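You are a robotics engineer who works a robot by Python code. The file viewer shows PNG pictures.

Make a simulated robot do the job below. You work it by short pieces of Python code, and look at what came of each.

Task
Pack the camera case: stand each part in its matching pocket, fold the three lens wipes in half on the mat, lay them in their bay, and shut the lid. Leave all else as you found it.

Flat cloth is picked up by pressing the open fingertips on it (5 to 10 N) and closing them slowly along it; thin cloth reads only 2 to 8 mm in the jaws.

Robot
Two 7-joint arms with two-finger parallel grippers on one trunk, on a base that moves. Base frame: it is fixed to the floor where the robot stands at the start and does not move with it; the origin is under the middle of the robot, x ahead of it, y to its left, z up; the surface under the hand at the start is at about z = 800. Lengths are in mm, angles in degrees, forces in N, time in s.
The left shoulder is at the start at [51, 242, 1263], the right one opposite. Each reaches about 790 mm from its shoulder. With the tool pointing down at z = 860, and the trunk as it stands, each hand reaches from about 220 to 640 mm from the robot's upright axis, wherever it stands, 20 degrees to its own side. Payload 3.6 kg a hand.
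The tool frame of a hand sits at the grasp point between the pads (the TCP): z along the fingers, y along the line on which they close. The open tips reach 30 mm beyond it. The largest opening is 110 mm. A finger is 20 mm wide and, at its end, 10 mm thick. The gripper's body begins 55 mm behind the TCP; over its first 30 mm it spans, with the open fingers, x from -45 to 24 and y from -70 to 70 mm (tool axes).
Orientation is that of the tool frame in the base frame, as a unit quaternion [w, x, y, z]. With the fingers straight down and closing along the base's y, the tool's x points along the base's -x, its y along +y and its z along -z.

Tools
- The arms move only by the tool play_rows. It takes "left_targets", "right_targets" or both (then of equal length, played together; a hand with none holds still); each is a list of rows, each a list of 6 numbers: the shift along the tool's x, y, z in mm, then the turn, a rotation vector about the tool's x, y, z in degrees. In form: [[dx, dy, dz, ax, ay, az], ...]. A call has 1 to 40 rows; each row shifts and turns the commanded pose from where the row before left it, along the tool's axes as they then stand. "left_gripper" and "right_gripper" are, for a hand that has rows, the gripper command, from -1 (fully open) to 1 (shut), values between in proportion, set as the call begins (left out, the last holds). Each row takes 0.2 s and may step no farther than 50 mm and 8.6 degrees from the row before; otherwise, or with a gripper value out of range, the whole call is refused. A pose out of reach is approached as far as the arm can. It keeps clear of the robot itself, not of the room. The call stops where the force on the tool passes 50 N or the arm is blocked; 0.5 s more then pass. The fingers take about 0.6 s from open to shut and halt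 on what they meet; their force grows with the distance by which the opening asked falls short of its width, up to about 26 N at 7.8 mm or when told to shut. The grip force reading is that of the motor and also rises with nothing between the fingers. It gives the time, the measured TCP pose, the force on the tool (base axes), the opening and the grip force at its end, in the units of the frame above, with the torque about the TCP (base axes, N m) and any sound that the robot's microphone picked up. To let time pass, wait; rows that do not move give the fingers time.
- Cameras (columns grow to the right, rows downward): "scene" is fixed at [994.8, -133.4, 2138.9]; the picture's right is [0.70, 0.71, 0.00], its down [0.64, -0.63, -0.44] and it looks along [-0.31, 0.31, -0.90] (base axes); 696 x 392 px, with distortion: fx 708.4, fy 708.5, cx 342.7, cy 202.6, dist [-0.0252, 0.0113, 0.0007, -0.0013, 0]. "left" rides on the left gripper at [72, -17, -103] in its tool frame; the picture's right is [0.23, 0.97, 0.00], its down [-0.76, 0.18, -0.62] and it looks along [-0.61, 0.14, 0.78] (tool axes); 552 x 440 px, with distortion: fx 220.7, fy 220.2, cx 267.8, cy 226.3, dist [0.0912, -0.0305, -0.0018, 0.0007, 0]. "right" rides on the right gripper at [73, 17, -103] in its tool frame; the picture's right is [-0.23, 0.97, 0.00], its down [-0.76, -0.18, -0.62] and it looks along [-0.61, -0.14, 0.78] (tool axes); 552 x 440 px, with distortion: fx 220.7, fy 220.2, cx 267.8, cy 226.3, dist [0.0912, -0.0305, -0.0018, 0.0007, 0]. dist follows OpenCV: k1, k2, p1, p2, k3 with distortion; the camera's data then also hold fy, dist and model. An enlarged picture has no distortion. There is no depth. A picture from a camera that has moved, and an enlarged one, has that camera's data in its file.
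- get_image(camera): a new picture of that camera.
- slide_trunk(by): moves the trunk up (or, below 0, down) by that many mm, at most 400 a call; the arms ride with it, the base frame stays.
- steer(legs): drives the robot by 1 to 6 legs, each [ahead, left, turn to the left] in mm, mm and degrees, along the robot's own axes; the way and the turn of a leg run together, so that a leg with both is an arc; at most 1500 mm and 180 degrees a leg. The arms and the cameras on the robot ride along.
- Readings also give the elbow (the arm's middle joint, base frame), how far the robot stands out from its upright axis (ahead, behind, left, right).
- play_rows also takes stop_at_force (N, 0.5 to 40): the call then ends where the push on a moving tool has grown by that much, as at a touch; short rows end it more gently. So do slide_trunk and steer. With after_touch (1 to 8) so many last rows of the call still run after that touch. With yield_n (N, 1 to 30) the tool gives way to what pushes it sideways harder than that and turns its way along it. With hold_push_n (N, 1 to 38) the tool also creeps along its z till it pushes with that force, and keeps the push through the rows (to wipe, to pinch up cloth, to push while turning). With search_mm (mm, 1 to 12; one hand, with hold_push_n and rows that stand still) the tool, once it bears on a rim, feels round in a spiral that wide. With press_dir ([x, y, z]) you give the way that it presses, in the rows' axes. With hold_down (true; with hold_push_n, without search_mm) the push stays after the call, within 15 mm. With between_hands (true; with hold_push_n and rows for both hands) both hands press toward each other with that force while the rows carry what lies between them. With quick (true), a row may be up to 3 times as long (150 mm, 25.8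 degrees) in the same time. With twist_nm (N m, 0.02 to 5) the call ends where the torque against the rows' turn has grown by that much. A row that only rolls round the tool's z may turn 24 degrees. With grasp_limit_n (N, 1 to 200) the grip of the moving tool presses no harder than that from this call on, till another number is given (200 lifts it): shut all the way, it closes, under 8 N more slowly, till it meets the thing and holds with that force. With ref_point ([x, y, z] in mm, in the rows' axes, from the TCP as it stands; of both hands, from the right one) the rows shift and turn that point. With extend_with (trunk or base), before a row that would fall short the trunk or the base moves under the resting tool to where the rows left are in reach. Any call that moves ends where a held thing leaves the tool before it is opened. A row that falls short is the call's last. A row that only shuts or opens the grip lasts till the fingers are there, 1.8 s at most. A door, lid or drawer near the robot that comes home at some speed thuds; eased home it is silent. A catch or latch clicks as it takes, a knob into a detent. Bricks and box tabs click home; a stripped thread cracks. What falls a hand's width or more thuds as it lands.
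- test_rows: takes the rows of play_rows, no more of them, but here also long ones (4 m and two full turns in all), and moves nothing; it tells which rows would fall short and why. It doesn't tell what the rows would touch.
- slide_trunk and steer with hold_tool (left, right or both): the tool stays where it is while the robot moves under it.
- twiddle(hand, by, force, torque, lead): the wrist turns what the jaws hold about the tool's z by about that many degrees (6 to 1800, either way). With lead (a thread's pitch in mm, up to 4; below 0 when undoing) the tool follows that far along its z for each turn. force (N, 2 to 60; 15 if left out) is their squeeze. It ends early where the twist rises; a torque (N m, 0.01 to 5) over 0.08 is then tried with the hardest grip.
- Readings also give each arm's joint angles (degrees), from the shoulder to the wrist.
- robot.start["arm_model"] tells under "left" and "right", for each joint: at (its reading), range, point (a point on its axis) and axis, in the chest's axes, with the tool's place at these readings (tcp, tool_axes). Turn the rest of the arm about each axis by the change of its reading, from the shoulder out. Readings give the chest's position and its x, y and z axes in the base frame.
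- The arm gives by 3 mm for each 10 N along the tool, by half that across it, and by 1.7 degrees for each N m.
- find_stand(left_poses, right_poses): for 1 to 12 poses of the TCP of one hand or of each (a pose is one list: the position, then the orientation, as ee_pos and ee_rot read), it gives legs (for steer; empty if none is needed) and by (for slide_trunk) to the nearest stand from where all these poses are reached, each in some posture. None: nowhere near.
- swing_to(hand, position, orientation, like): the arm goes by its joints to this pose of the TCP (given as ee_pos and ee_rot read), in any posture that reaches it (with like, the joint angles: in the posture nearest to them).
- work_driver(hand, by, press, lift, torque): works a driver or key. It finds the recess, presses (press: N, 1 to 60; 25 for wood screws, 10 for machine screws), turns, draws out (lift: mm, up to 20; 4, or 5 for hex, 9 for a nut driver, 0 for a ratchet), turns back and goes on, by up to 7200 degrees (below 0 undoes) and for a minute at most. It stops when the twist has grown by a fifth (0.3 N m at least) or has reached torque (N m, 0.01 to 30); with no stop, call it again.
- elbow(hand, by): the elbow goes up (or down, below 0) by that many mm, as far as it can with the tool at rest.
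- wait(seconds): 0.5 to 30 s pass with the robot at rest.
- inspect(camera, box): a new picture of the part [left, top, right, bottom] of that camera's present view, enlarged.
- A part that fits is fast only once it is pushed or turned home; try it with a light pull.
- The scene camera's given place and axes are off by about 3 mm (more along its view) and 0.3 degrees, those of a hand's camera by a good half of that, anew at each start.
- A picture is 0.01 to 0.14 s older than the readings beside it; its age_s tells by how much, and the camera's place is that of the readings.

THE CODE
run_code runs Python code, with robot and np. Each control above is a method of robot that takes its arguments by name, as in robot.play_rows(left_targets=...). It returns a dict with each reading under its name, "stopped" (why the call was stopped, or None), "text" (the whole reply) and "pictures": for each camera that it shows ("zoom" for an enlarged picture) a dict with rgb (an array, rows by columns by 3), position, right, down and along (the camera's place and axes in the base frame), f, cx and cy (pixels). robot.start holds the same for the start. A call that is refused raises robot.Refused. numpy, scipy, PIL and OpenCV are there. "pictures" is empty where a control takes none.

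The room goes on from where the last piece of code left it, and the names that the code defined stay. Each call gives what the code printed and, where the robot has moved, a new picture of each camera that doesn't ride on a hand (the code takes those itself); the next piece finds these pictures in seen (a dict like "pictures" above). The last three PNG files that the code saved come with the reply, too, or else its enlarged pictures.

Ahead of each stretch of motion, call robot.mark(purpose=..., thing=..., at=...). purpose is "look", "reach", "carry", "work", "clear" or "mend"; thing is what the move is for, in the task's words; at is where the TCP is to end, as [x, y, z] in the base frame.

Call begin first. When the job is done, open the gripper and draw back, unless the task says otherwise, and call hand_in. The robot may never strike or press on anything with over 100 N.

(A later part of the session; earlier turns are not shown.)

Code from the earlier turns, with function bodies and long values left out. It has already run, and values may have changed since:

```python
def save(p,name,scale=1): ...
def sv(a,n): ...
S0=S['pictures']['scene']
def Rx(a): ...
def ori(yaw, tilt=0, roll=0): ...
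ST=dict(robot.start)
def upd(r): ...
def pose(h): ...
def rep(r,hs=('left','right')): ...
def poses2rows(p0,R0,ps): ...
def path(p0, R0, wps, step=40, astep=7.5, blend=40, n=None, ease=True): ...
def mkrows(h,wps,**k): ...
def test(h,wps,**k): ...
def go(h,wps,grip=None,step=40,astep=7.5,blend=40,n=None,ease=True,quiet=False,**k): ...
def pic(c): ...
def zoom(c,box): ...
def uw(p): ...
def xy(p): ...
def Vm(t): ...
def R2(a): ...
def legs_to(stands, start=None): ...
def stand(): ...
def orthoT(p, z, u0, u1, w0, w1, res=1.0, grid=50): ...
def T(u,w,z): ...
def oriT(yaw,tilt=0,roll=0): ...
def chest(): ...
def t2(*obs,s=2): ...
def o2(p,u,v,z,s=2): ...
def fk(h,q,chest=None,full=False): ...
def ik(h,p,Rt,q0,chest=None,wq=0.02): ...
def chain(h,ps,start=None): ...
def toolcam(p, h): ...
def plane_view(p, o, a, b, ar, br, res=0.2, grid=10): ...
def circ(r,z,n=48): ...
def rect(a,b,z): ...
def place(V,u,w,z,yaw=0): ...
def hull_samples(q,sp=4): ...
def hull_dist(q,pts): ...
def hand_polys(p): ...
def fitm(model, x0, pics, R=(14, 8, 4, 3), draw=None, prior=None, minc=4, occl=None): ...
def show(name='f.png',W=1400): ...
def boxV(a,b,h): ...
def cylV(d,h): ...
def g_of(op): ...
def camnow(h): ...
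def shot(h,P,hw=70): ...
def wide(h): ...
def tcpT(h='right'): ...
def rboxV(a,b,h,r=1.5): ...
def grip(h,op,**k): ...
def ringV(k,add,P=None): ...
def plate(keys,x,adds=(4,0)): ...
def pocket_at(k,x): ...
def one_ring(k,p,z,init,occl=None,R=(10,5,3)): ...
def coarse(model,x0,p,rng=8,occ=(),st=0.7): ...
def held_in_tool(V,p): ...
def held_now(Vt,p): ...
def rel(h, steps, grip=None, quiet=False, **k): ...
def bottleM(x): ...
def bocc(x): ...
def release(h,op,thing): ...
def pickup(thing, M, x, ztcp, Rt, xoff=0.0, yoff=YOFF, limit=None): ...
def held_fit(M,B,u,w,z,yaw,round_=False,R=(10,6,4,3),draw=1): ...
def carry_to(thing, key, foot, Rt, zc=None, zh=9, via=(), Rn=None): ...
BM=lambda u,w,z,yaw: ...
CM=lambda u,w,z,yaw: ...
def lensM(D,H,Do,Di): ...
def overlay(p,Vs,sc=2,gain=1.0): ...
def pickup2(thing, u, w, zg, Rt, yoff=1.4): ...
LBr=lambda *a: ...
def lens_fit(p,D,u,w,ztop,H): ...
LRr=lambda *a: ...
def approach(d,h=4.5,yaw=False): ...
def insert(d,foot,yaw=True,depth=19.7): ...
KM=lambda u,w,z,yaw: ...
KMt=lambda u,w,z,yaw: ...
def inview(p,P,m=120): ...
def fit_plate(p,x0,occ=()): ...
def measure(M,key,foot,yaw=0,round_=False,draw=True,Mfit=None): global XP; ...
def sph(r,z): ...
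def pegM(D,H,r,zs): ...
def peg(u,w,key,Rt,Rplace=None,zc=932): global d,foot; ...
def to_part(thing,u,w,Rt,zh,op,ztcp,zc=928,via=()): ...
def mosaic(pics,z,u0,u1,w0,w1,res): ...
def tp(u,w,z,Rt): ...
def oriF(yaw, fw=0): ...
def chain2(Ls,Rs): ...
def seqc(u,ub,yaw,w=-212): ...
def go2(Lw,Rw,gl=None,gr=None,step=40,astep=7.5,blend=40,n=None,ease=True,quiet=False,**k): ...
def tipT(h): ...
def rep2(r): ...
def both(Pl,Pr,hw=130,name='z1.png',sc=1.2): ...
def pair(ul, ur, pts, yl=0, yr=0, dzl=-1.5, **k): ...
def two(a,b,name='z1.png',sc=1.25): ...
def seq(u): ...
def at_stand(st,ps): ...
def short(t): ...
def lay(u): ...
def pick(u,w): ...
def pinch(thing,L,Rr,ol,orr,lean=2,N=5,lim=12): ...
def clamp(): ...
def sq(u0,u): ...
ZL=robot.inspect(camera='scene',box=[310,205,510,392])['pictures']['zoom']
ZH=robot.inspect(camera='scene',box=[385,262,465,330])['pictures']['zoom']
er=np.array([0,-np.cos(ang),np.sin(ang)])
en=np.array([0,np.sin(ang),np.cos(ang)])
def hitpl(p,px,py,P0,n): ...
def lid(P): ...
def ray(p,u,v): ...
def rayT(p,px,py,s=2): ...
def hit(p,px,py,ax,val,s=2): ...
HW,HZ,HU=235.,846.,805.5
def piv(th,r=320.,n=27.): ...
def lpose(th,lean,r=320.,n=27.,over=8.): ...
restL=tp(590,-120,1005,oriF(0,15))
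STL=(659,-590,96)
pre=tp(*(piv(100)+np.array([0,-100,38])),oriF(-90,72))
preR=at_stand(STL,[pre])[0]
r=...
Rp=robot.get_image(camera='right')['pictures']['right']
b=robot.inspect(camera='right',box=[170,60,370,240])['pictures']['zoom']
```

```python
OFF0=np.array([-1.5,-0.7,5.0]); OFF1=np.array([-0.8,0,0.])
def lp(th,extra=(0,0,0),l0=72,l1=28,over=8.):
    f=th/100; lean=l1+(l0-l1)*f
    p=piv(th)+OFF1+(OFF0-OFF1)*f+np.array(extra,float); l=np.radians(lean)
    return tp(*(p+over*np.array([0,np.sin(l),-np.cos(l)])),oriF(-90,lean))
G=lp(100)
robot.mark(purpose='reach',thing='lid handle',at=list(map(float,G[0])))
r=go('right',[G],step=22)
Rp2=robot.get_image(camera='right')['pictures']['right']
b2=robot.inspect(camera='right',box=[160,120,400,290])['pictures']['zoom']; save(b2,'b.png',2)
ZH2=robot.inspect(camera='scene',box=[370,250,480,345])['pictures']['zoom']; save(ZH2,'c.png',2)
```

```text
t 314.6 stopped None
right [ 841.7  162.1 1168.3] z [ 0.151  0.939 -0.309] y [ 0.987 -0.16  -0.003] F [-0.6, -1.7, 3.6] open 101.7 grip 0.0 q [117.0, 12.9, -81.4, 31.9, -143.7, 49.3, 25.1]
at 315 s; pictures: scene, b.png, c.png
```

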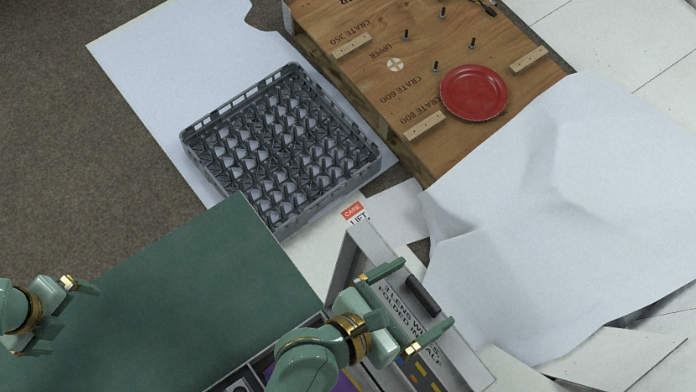

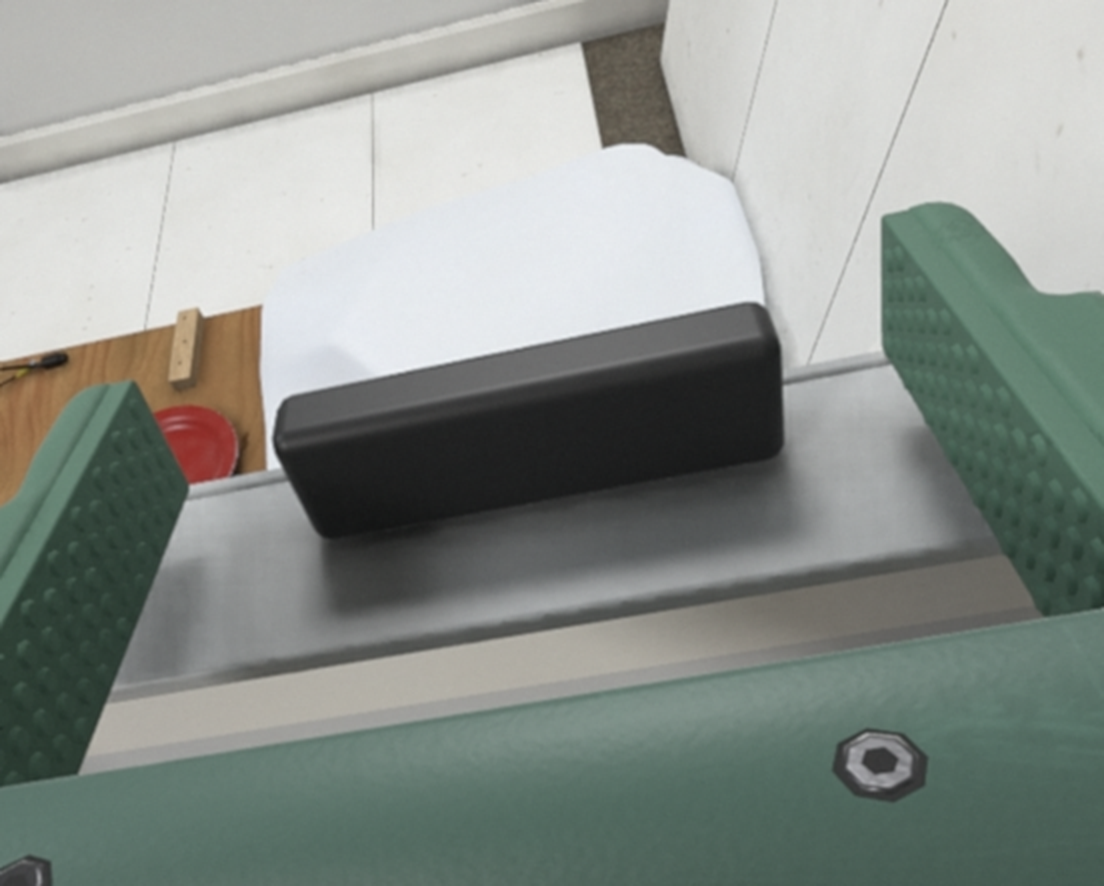

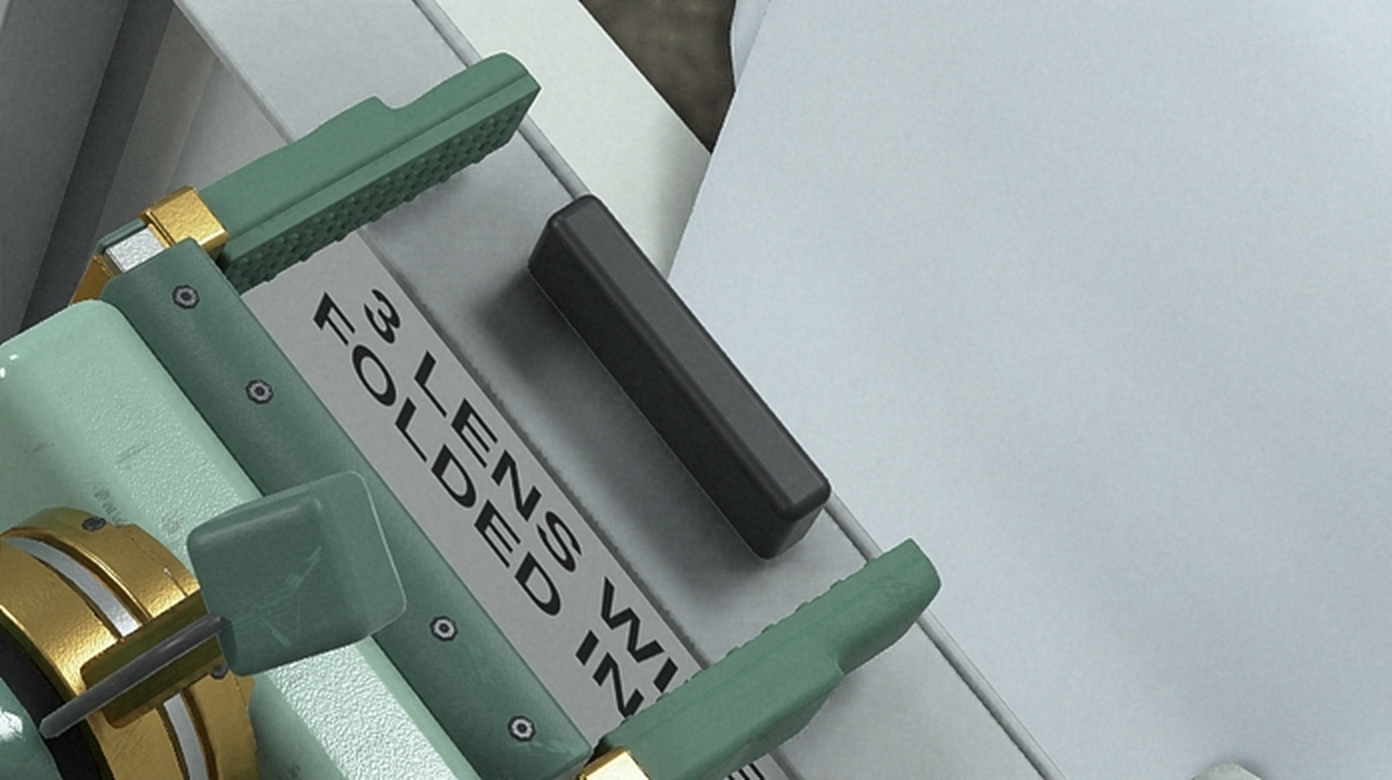

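```python
Q={}
for nm,ob,oz in (('fL top',(135,381),(540,90)),('fL bot',(189,487),(515,135)),('fR top',(883,217),(912,539)),('topL near',(275,440),(552,218)),('baseL',(320,537),(528,268)),('topR near',(780,345),(791,517)),('baseR',(783,452),(765,560)),('topR far',(764,303),(831,490)),('topL far',(287,397),(592,194))):
    q,e=t2((b2,*ob),(ZH2,*oz),s=2); Q[nm]=q
    print(nm,q,e,'lid r,n',((q-np.array([0,HW,HZ]))@er).round(1),((q-np.array([0,HW,HZ]))@en).round(1))
print(tipT('right'))
```

```text
fL top [ 746.5  329.9 1163.1] [3.0, 3.0] lid r,n 328.8 38.4
fL bot [ 743.8  328.2 1138.3] [2.5, 2.5] lid r,n 304.0 41.0
fR top [ 853.7  322.9 1174.7] [4.9, 4.9] lid r,n 339.0 29.5
topL near [ 766.5  318.1 1157. ] [3.7, 3.7] lid r,n 320.7 27.8
baseL [ 766.   314.8 1135.6] [3.3, 3.3] lid r,n 299.1 28.3
topR near [ 837.9  310.1 1169.5] [5.1, 5.1] lid r,n 331.6 17.8
baseR [ 838.   306.2 1152.8] [4.8, 4.8] lid r,n 314.5 16.8
topR far [ 837.9  319.8 1167.2] [5.1, 5.1] lid r,n 331.0 27.7
topL far [ 767.4  326.8 1156.7] [4.1, 4.1] lid r,n 321.9 36.5
[ 804.9  324.1 1158.7]
at 315 s; pictures: none, as the robot has not moved
```

```python
uc=804.9
def rn(q): return (round(float((q-np.array([0,HW,HZ]))@er),1),round(float((q-np.array([0,HW,HZ]))@en),1))
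for nm,px,U in (('fL top',(135,381),uc-50.85),('fL bot',(189,487),uc-50.85),('fR top',(883,217),uc+50.85),('fR bot',(884,352),uc+50.85)):
    q=hit(b2,*px,0,U); print(nm,q.round(1),rn(q))
from scipy.optimize import brentq
def pairfit(pl,pr,Lh):
    o,dl=rayT(b2,*pl); _,dr=rayT(b2,*pr)
    from scipy.optimize import least_squares
    s=least_squares(lambda t:(o+dr*t[1])-(o+dl*t[0])-np.array([Lh,0,0]),[130,130]); return o+dl*s.x[0],o+dr*s.x[1],s.fun
for nm,pl,pr in (('fing top',(135,381),(883,217)),('fing bot',(189,487),(884,352))):
    l,r_,f=pairfit(pl,pr,101.7); print(nm,l.round(1),r_.round(1),f.round(1),rn((l+r_)/2))
for nm,pl,pr in (('top near',(274,438),(781,343)),('base',(320,538),(783,453)),('top far',(285,397),(766,302))):
    l,r_,f=pairfit(pl,pr,69.5); print(nm,l.round(1),r_.round(1),f.round(1),rn((l+r_)/2))
```

```text
fL top [ 754.   323.7 1169.9] (334.4, 31.1)
fL bot [ 754.   317.6 1151.8] (315.5, 28.2)
fR top [ 855.8  314.8 1178.3] (341.1, 20.9)
fR bot [ 855.8  309.  1160.9] (323.0, 18.2)
fing top [ 756.1  320.6 1172.8] [ 857.8  320.6 1172.9] [-0.   0.1  0.1] (336.7, 27.5)
fing bot [ 756.   314.8 1155.1] [ 857.7  314.3 1154.7] [-0.  -0.5 -0.4] (318.0, 24.7)
top near [ 773.7  312.3 1164.7] [ 843.1  311.4 1163.9] [-0.  -0.9 -0.8] (326.8, 20.4)
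base [ 773.2  308.1 1145.3] [ 842.7  307.8 1145. ] [-0.  -0.3 -0.2] (307.3, 19.9)
top far [ 773.8  322.  1162.2] [ 843.3  321.4 1161.6] [-0.  -0.6 -0.6] (326.1, 30.5)
at 315 s; pictures: none, as the robot has not moved
```

```python
OFF0=np.array([-1.5,-0.7,5.0])+np.array([1.2,0,0])+3*np.array([0,0.95,-0.31])-3.0*er
G=lp(100)
robot.mark(purpose='reach',thing='lid handle',at=list(map(float,G[0])))
r=go('right',[G],grip=g_of(82),n=2)
r=upd(robot.play_rows(right_targets=[[0]*6]*4,right_gripper=1,grasp_limit_n=20))
print(ST['stopped'],ST['right_opening'],ST['right_grasp_force'],ST['right_contact_force'],ST.get('right_mean force'),ST['right_ft_torque'],tipT('right'))
b2=robot.inspect(camera='right',box=[160,120,400,290])['pictures']['zoom']; save(b2,'b.png',2)
ZH2=robot.inspect(camera='scene',box=[370,250,480,345])['pictures']['zoom']; save(ZH2,'c.png',2)
print(OFF0)
```

```text
t 315.7 stopped None
right [ 842.4  164.6 1164.8] z [ 0.153  0.939 -0.308] y [ 0.987 -0.16   0.   ] F [-0.4, -1.6, 3.6] open 81.6 grip 0.1 q [116.6, 12.3, -81.2, 30.4, -143.4, 48.3, 24.7]
None 69.9 18.8 [1.2, -2.5, 3.4] [0.29, -2.23, 3.47] [-0.44, 0.02, 0.01] [ 806.4  326.2 1155.6]
[-0.3         1.62905547  1.11557674]
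at 317 s; pictures: scene, b.png, c.png
```

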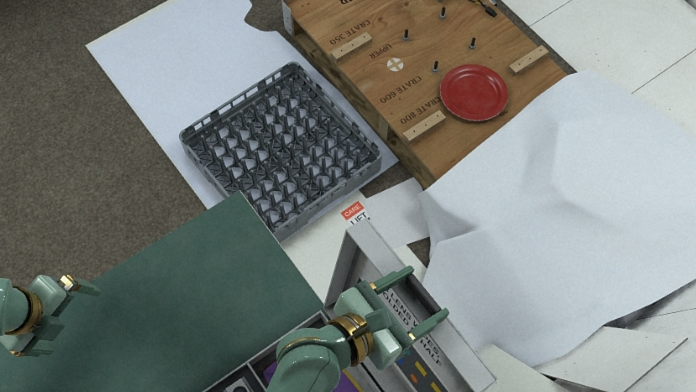

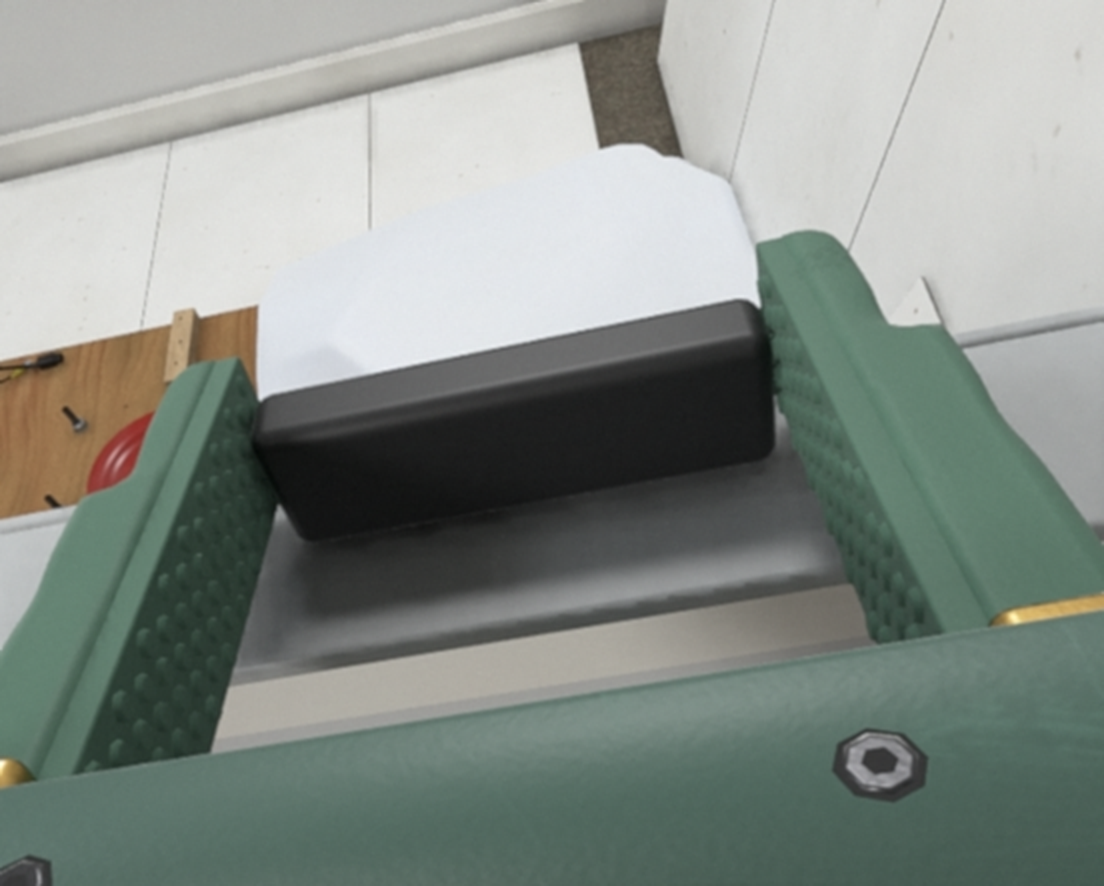

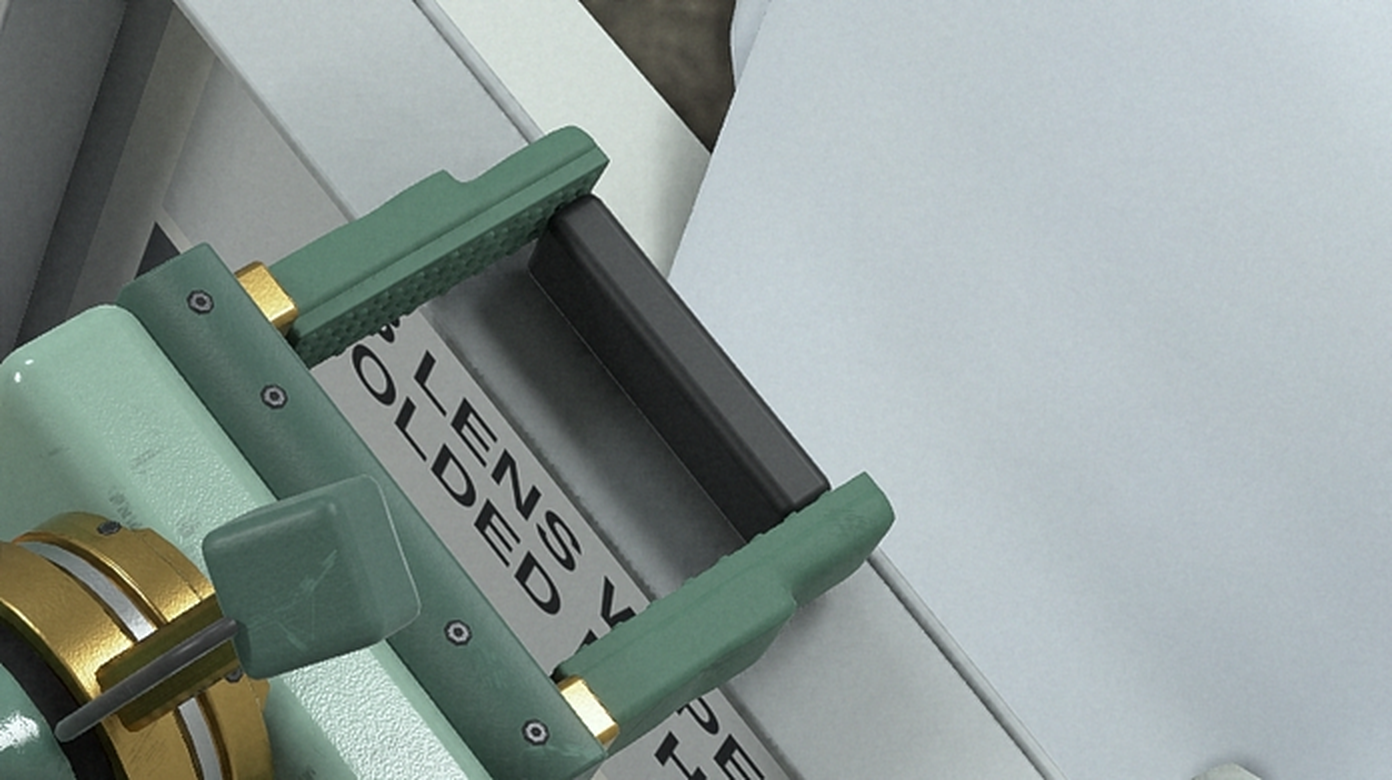

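```python
def frc(th):
    F=np.array(ST['right_contact_force'],float); c_,s_=np.cos(np.radians(-9.2)),np.sin(np.radians(-9.2))
    Ft=np.array([F[0]*c_+F[1]*s_,-F[0]*s_+F[1]*c_,F[2]]); t=np.radians(th)
    return dict(u=round(Ft[0],1),rad=round(Ft@np.array([0,-np.cos(t),np.sin(t)]),1),n=round(Ft@np.array([0,np.sin(t),np.cos(t)]),1),tq=ST['right_ft_torque'],op=ST['right_opening'])
print(frc(100))
robot.mark(purpose='work',thing='lid',at=list(map(float,lp(0)[0])))
r=go('right',[lp(t) for t in np.arange(98,74,-2.)]+[lp(75)],step=16,blend=0)
print(frc(75),r['text'][-300:])
b3=robot.inspect(camera='right',box=[160,120,400,290])['pictures']['zoom']; save(b3,'b.png',2)
ZH3=robot.inspect(camera='scene',box=[300,290,440,392])['pictures']['zoom']; save(ZH3,'c.png',2)
```

```text
{'u': np.float64(1.6), 'rad': np.float64(3.0), 'n': np.float64(-2.8), 'tq': [-0.44, 0.02, 0.01], 'op': 69.9}
t 319.5 stopped None
right [ 821.8   29.5 1173.3] z [ 0.141  0.867 -0.477] y [ 0.986 -0.164 -0.008] F [5.7, -0.7, 1.9] open 69.9 grip 18.8 q [126.0, 35.0, -88.5, 82.0, -148.5, 82.4, 34.6]
{'u': np.float64(5.7), 'rad': np.float64(1.8), 'n': np.float64(0.7), 'tq': [-0.03, 0.24, -0.15], 'op': 69.9} bout the tool's z of: [150.0, -230.0]
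trunk travel left (down, up): [-197.0, 567.0]
robot x, y, heading: [554.8, -689.9, 87.0]
stands out: [770.0, 300.0, 470.0, 460.0]
chest position: [563.2, -596.6, 1084.0]
chest axes: [[0.0521, 0.9654, -0.2553], [-0.9985, 0.0542, 0.0009], [0.0147, 0.2549, 0.9669]]
at 320 s; pictures: scene, b.png, c.png
```

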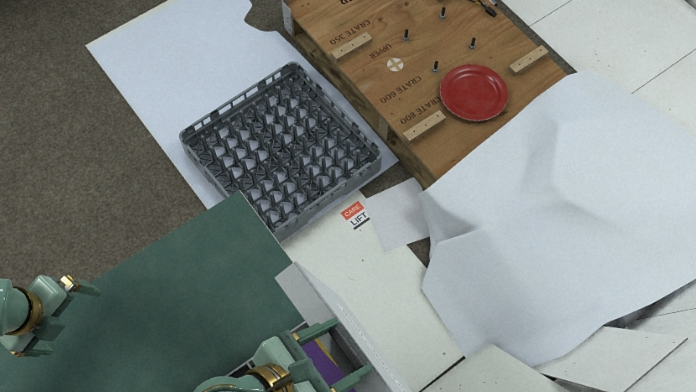

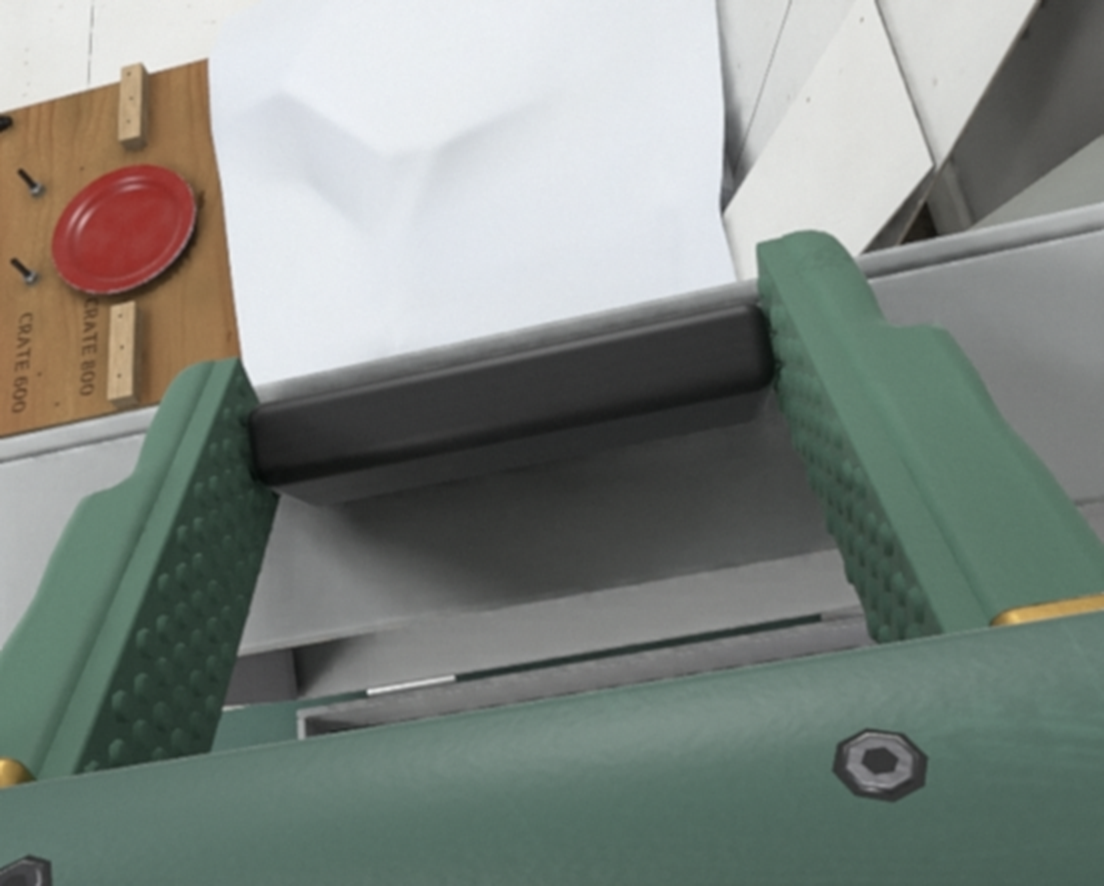

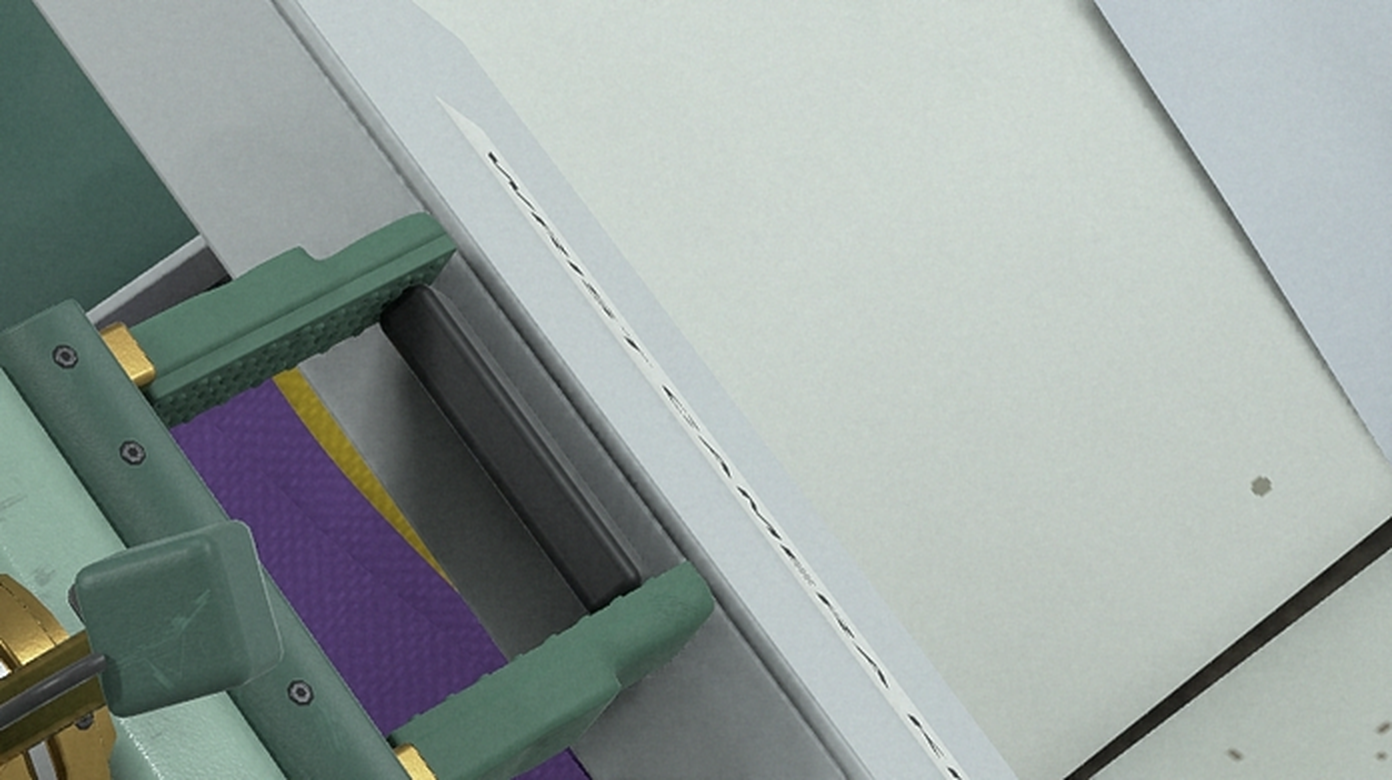

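```python
print(tipT('right'))
OFF1=np.array([2.6,0,0.]); OFF0[0]=0.6
r=go('right',[lp(t) for t in np.arange(73,30,-2.)]+[lp(30)],step=20,blend=0)
print(frc(30),tipT('right'),r['text'][:200])
b3=robot.inspect(camera='right',box=[160,120,400,290])['pictures']['zoom']; save(b3,'b.png',2)
save(robot.get_image(camera='left')['pictures']['left'],'c.png',2)
```

```text
[ 806.5  187.8 1158.5]
t 322.8 stopped None
right [ 788.9 -172.7 1048.1] z [ 0.106  0.644 -0.757] y [ 0.986 -0.166 -0.003] F [-2.8, 1.8, -0.4] open 69.9 grip 18.2 q [129.1, 50.7, -93.1, 127.8, -142.8, 106.7, 49.5]
{'u': np.float64(-3.1), 'rad': np.float64(-1.4), 'n': np.float64(0.3), 'tq': [0.15, 0.43, -0.22], 'op': 69.9} [ 806.4  -24.1 1024.6] t: 322.8
left_ee_pos: [443.6, -220.7, 1033.7]
left_ee_rot: [-0.005, -0.04, 0.99, 0.134]
left_contact_force: [0.3, -0.8, -0.3]
left_ft_torque: [0.12, 0.05, 0.0]
left_opening: 110.1
left_grasp_force: 0.
at 323 s; pictures: scene, b.png, c.png
```

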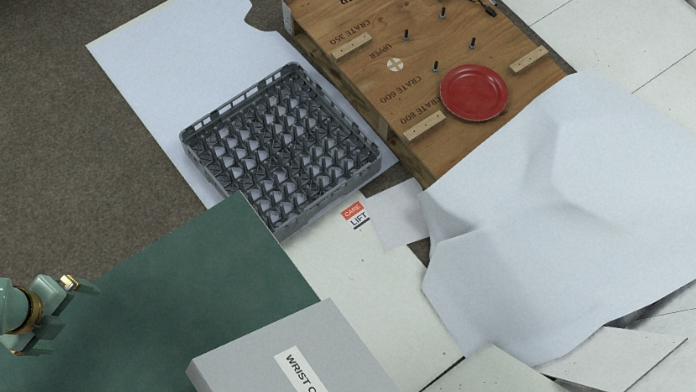

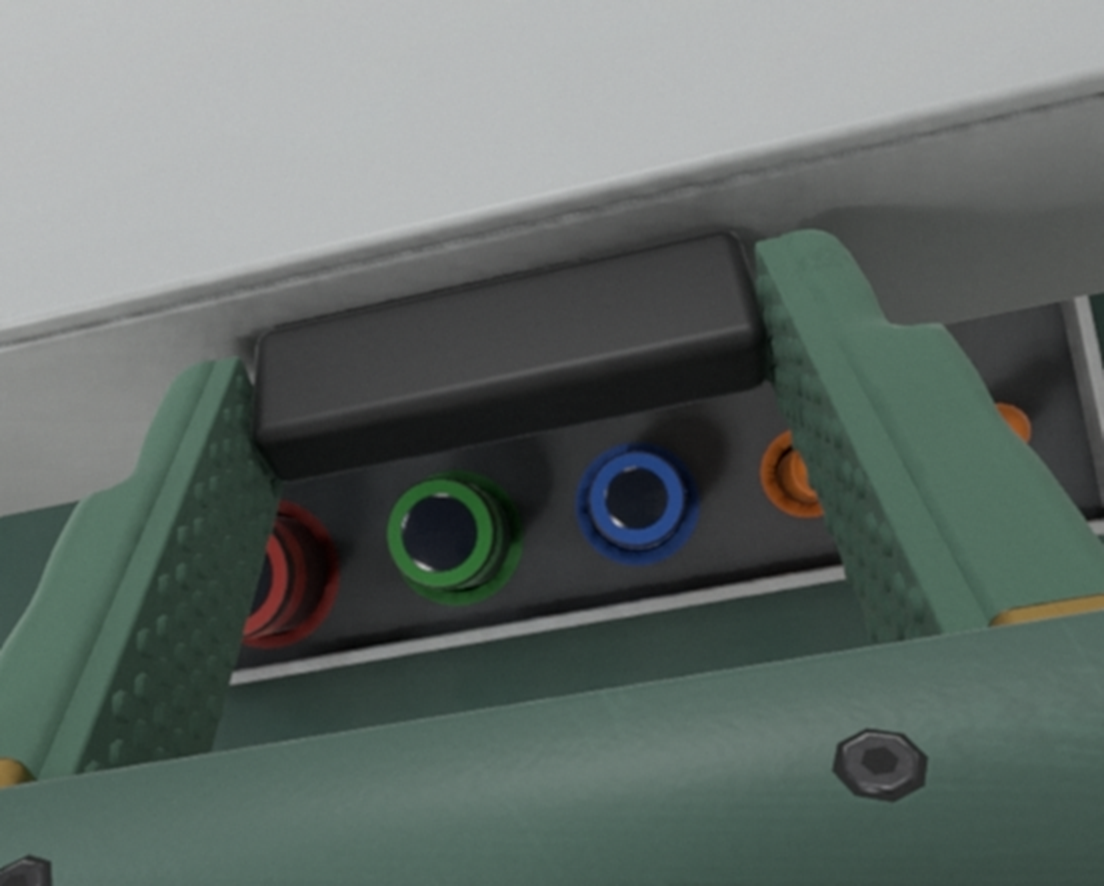

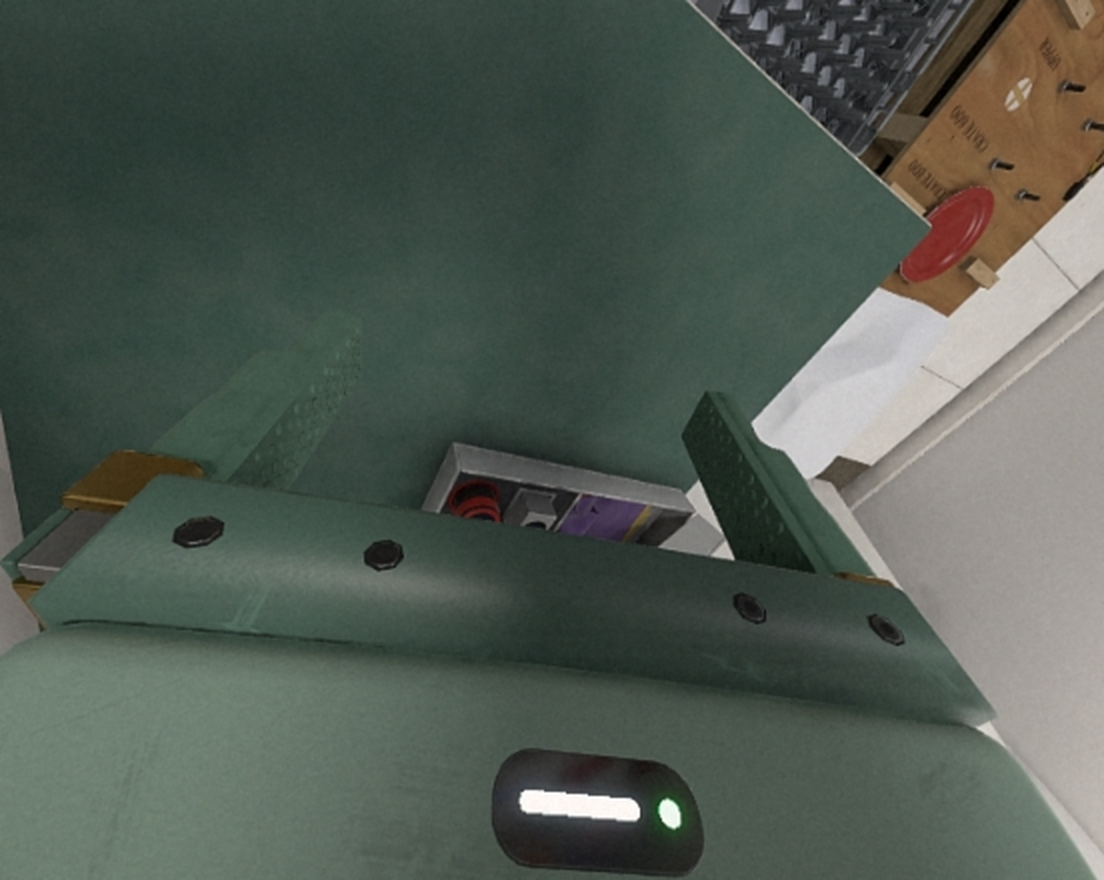

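```python
OFF1=np.array([1.8,1.5,0.])
r=go('right',[lp(t) for t in np.arange(28,3,-2.)]+[lp(3)],step=18,blend=0)
print(frc(3),tipT('right'))
if r['stopped'] is None and ST['right_opening']>60:
    r=go('right',[lp(t) for t in (2,1,0,-1,-1.8)],step=3,blend=0,ease=False,stop_at_force=8)
    print(frc(0),tipT('right')); print(r['text'])
b3=robot.inspect(camera='right',box=[100,100,460,300])['pictures']['zoom']; save(b3,'b.png',2)
c3=robot.inspect(camera='left',box=[190,200,380,290])['pictures']['zoom']; save(c3,'c.png',2)
```

```text
t 325.2 stopped None
right [ 781.  -220.9  911.6] z [ 0.087  0.493 -0.866] y [ 0.987 -0.16   0.008] F [-9.9, 4.3, -0.2] open 69.9 grip 18.4 q [113.9, 51.8, -100.7, 136.3, -150.6, 102.2, 61.2]
{'u': np.float64(-10.5), 'rad': np.float64(-2.7), 'n': np.float64(-0.1), 'tq': [0.29, 0.05, -0.42], 'op': 69.9} [806.5 -77.7 884.8]
t 327.9 stopped stopped in row 10 (right hand): the force on the tool changed by as much as was asked; the commanded pose now lies on the row's line, as far along as the tool got
right [ 781.5 -222.4  888.2] z [ 0.066  0.453 -0.889] y [ 0.988 -0.155 -0.006] F [-9.0, 1.7, 0.5] open 69.9 grip 18.3 q [110.1, 52.2, -100.9, 134.9, -150.4, 99.5, 61.4]
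{'u': np.float64(-9.2), 'rad': np.float64(-0.2), 'n': np.float64(0.5), 'tq': [0.16, 0.37, -0.09], 'op': 69.9} [806.8 -80.4 860.6]
t: 327.9
left_ee_pos: [443.5, -221.2, 1033.8]
left_ee_rot: [-0.005, -0.04, 0.99, 0.135]
left_contact_force: [0.4, -0.7, -0.1]
left_ft_torque: [0.09, 0.06, 0.02]
left_opening: 110.1
left_grasp_force: 0.0
left_joint angles: [113.6, 36.5, -71.8, 120.9, 143.9, -136.2, 52.5]
left_elbow: [173.0, -293.9, 1129.9]
right_ee_pos: [781.5, -222.4, 888.2]
right_ee_rot: [-0.155, 0.739, 0.631, 0.177]
right_contact_force: [-9.0, 1.7, 0.5]
right_ft_torque: [0.16, 0.37, -0.09]
right_opening: 69.9
right_grasp_force: 18.3
right_joint angles: [110.1, 52.2, -100.9, 134.9, -150.4, 99.5, 61.4]
right_elbow: [1044.9, -390.1, 1094.1]
right joints allow a turn about the tool's z of: [130.0, -260.0]
trunk travel left (down, up): [-197.0, 566.0]
robot x, y, heading: [554.8, -689.9, 87.0]
stands out: [540.0, 300.0, 480.0, 540.0]
chest position: [561.5, -596.5, 1084.0]
chest axes: [[0.0526, 0.9654, -0.2553], [-0.9985, 0.0542, -0.0008], [0.013, 0.255, 0.9669]]
stopped in row 10 (right hand): the force on the tool changed by as much as was asked; the commanded pose now lies on the row's line, as far along as the tool got
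at 328 s; pictures: scene, b.png, c.png
```

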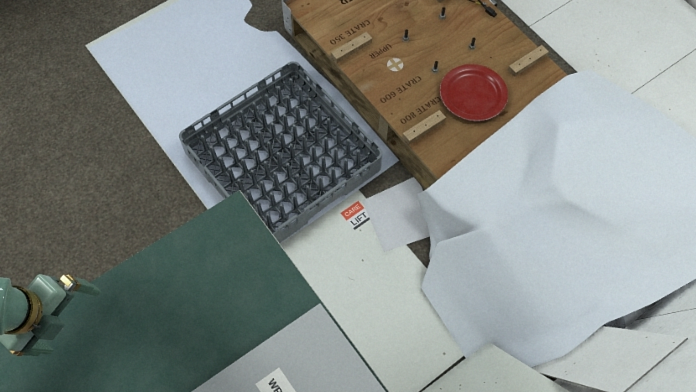

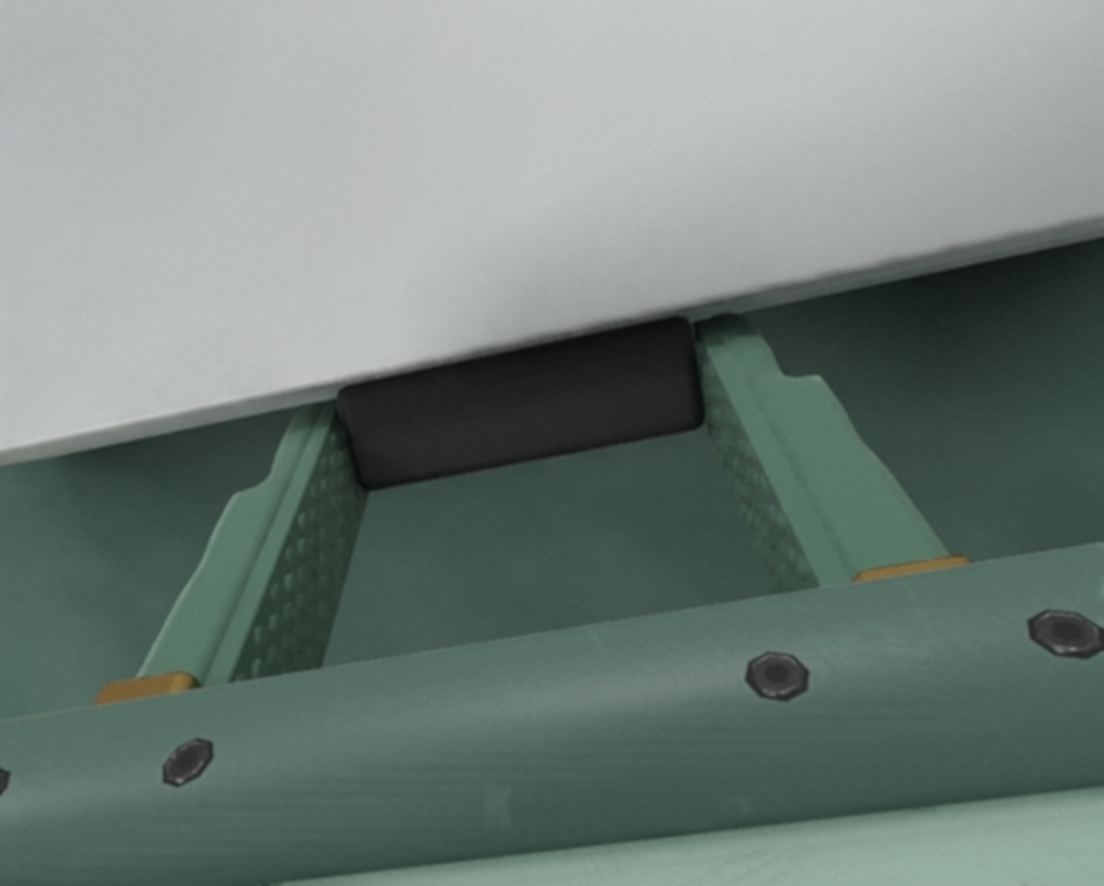

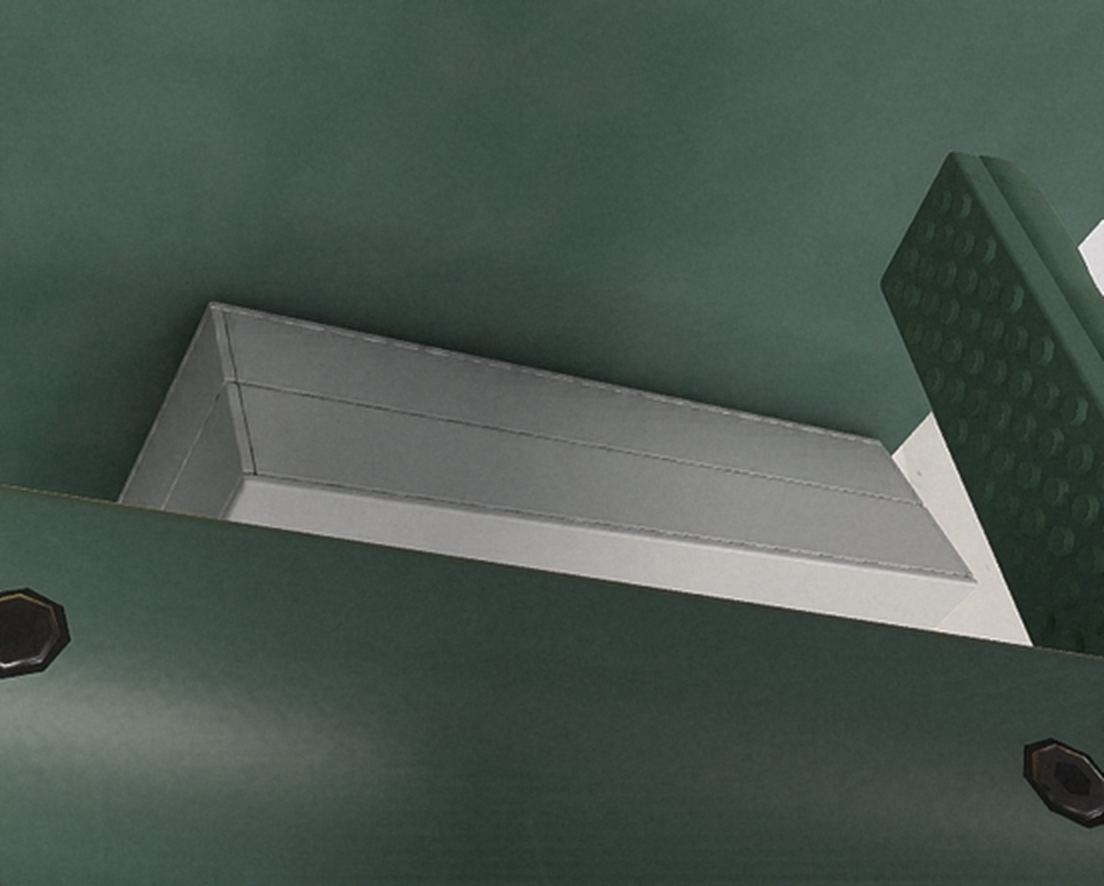

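```python
END=tp(880,-130,1020,oriF(-90,15))
mid=tp(805.5,-92,900,oriF(-90,27))
print(chain('right',[mid,END]))
robot.mark(purpose='clear',thing='lid',at=list(map(float,END[0])))
r=upd(robot.play_rows(right_targets=[[0]*6]*1,right_gripper=-1,grasp_limit_n=200))
print(ST['right_opening'],ST['right_contact_force'])
r=go('right',[mid,END],step=35,blend=20)
print(r['text'][-200:])
Rp=robot.get_image(camera='right')['pictures']['right']; save(Rp,'a.png',2)
c4=robot.inspect(camera='left',box=[190,200,380,290])['pictures']['zoom']; save(c4,'c.png',2)
S9=robot.get_image(camera='scene')['pictures']['scene']
sv(np.vstack([S0['rgb'],S9['rgb']]),'b.png')
```

```text
every row is in reach
109.8 [0.1, -0.8, 1.0]
t 331.2 stopped None
right [ 849.1 -275.9 1051.6] z [ 0.045  0.24  -0.97 ] y [ 0.988 -0.152  0.008] F [0.1, -0.4, 0.5] open 109.8 grip 0.1 q [134.2, 64.2, -89.2, 128.7, -118.8, 122.6, 28.2]
ng: [554.8, -689.9, 87.0]
stands out: [540.0, 300.0, 470.0, 570.0]
chest position: [562.3, -596.6, 1084.0]
chest axes: [[0.0523, 0.9655, -0.2551], [-0.9985, 0.0541, -0.0001], [0.0137, 0.2548, 0.9669]]
at 331 s; pictures: scene, a.png, c.png, b.png
```

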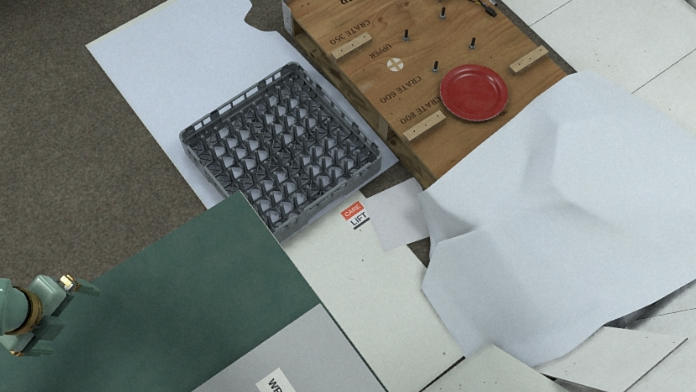

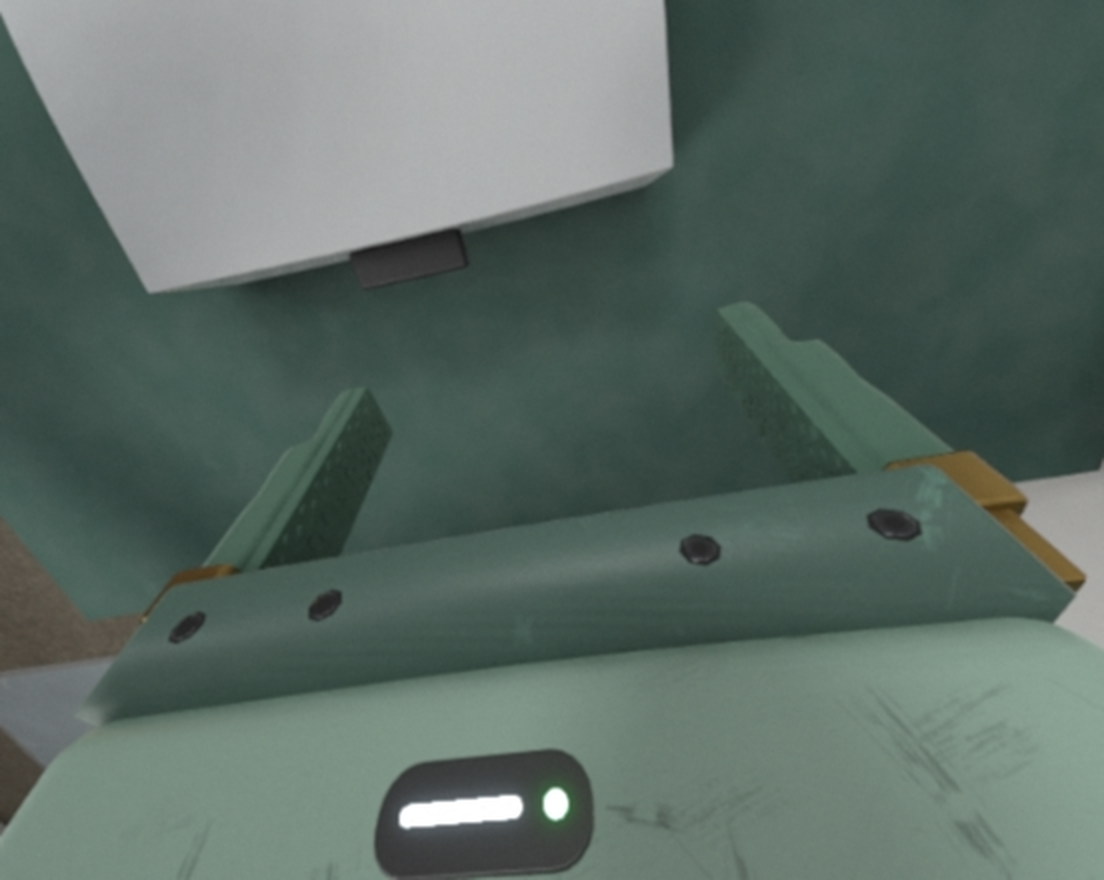

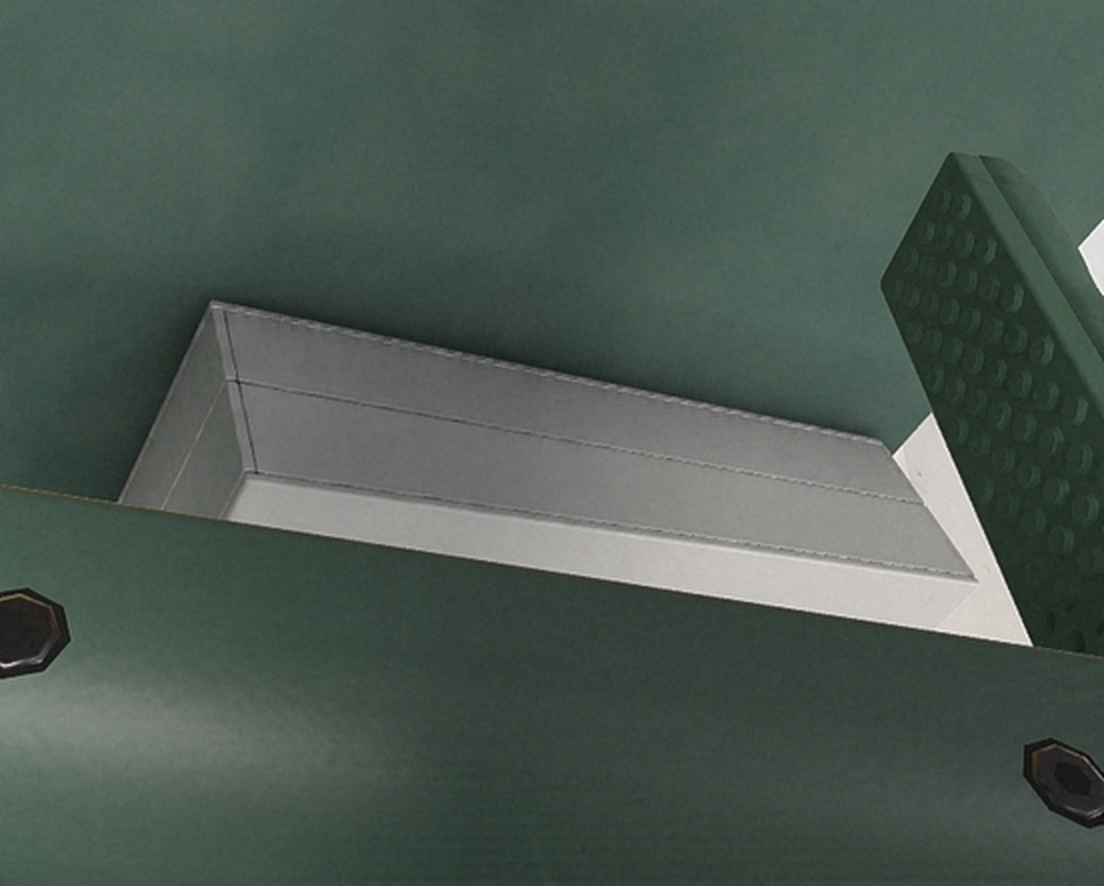

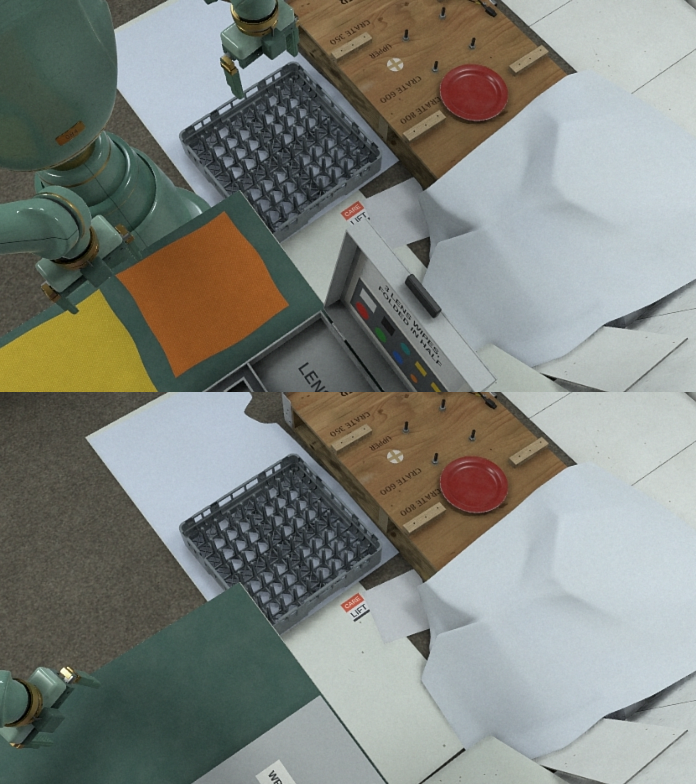

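Request:
hand_in()

```text
Handed in.
```

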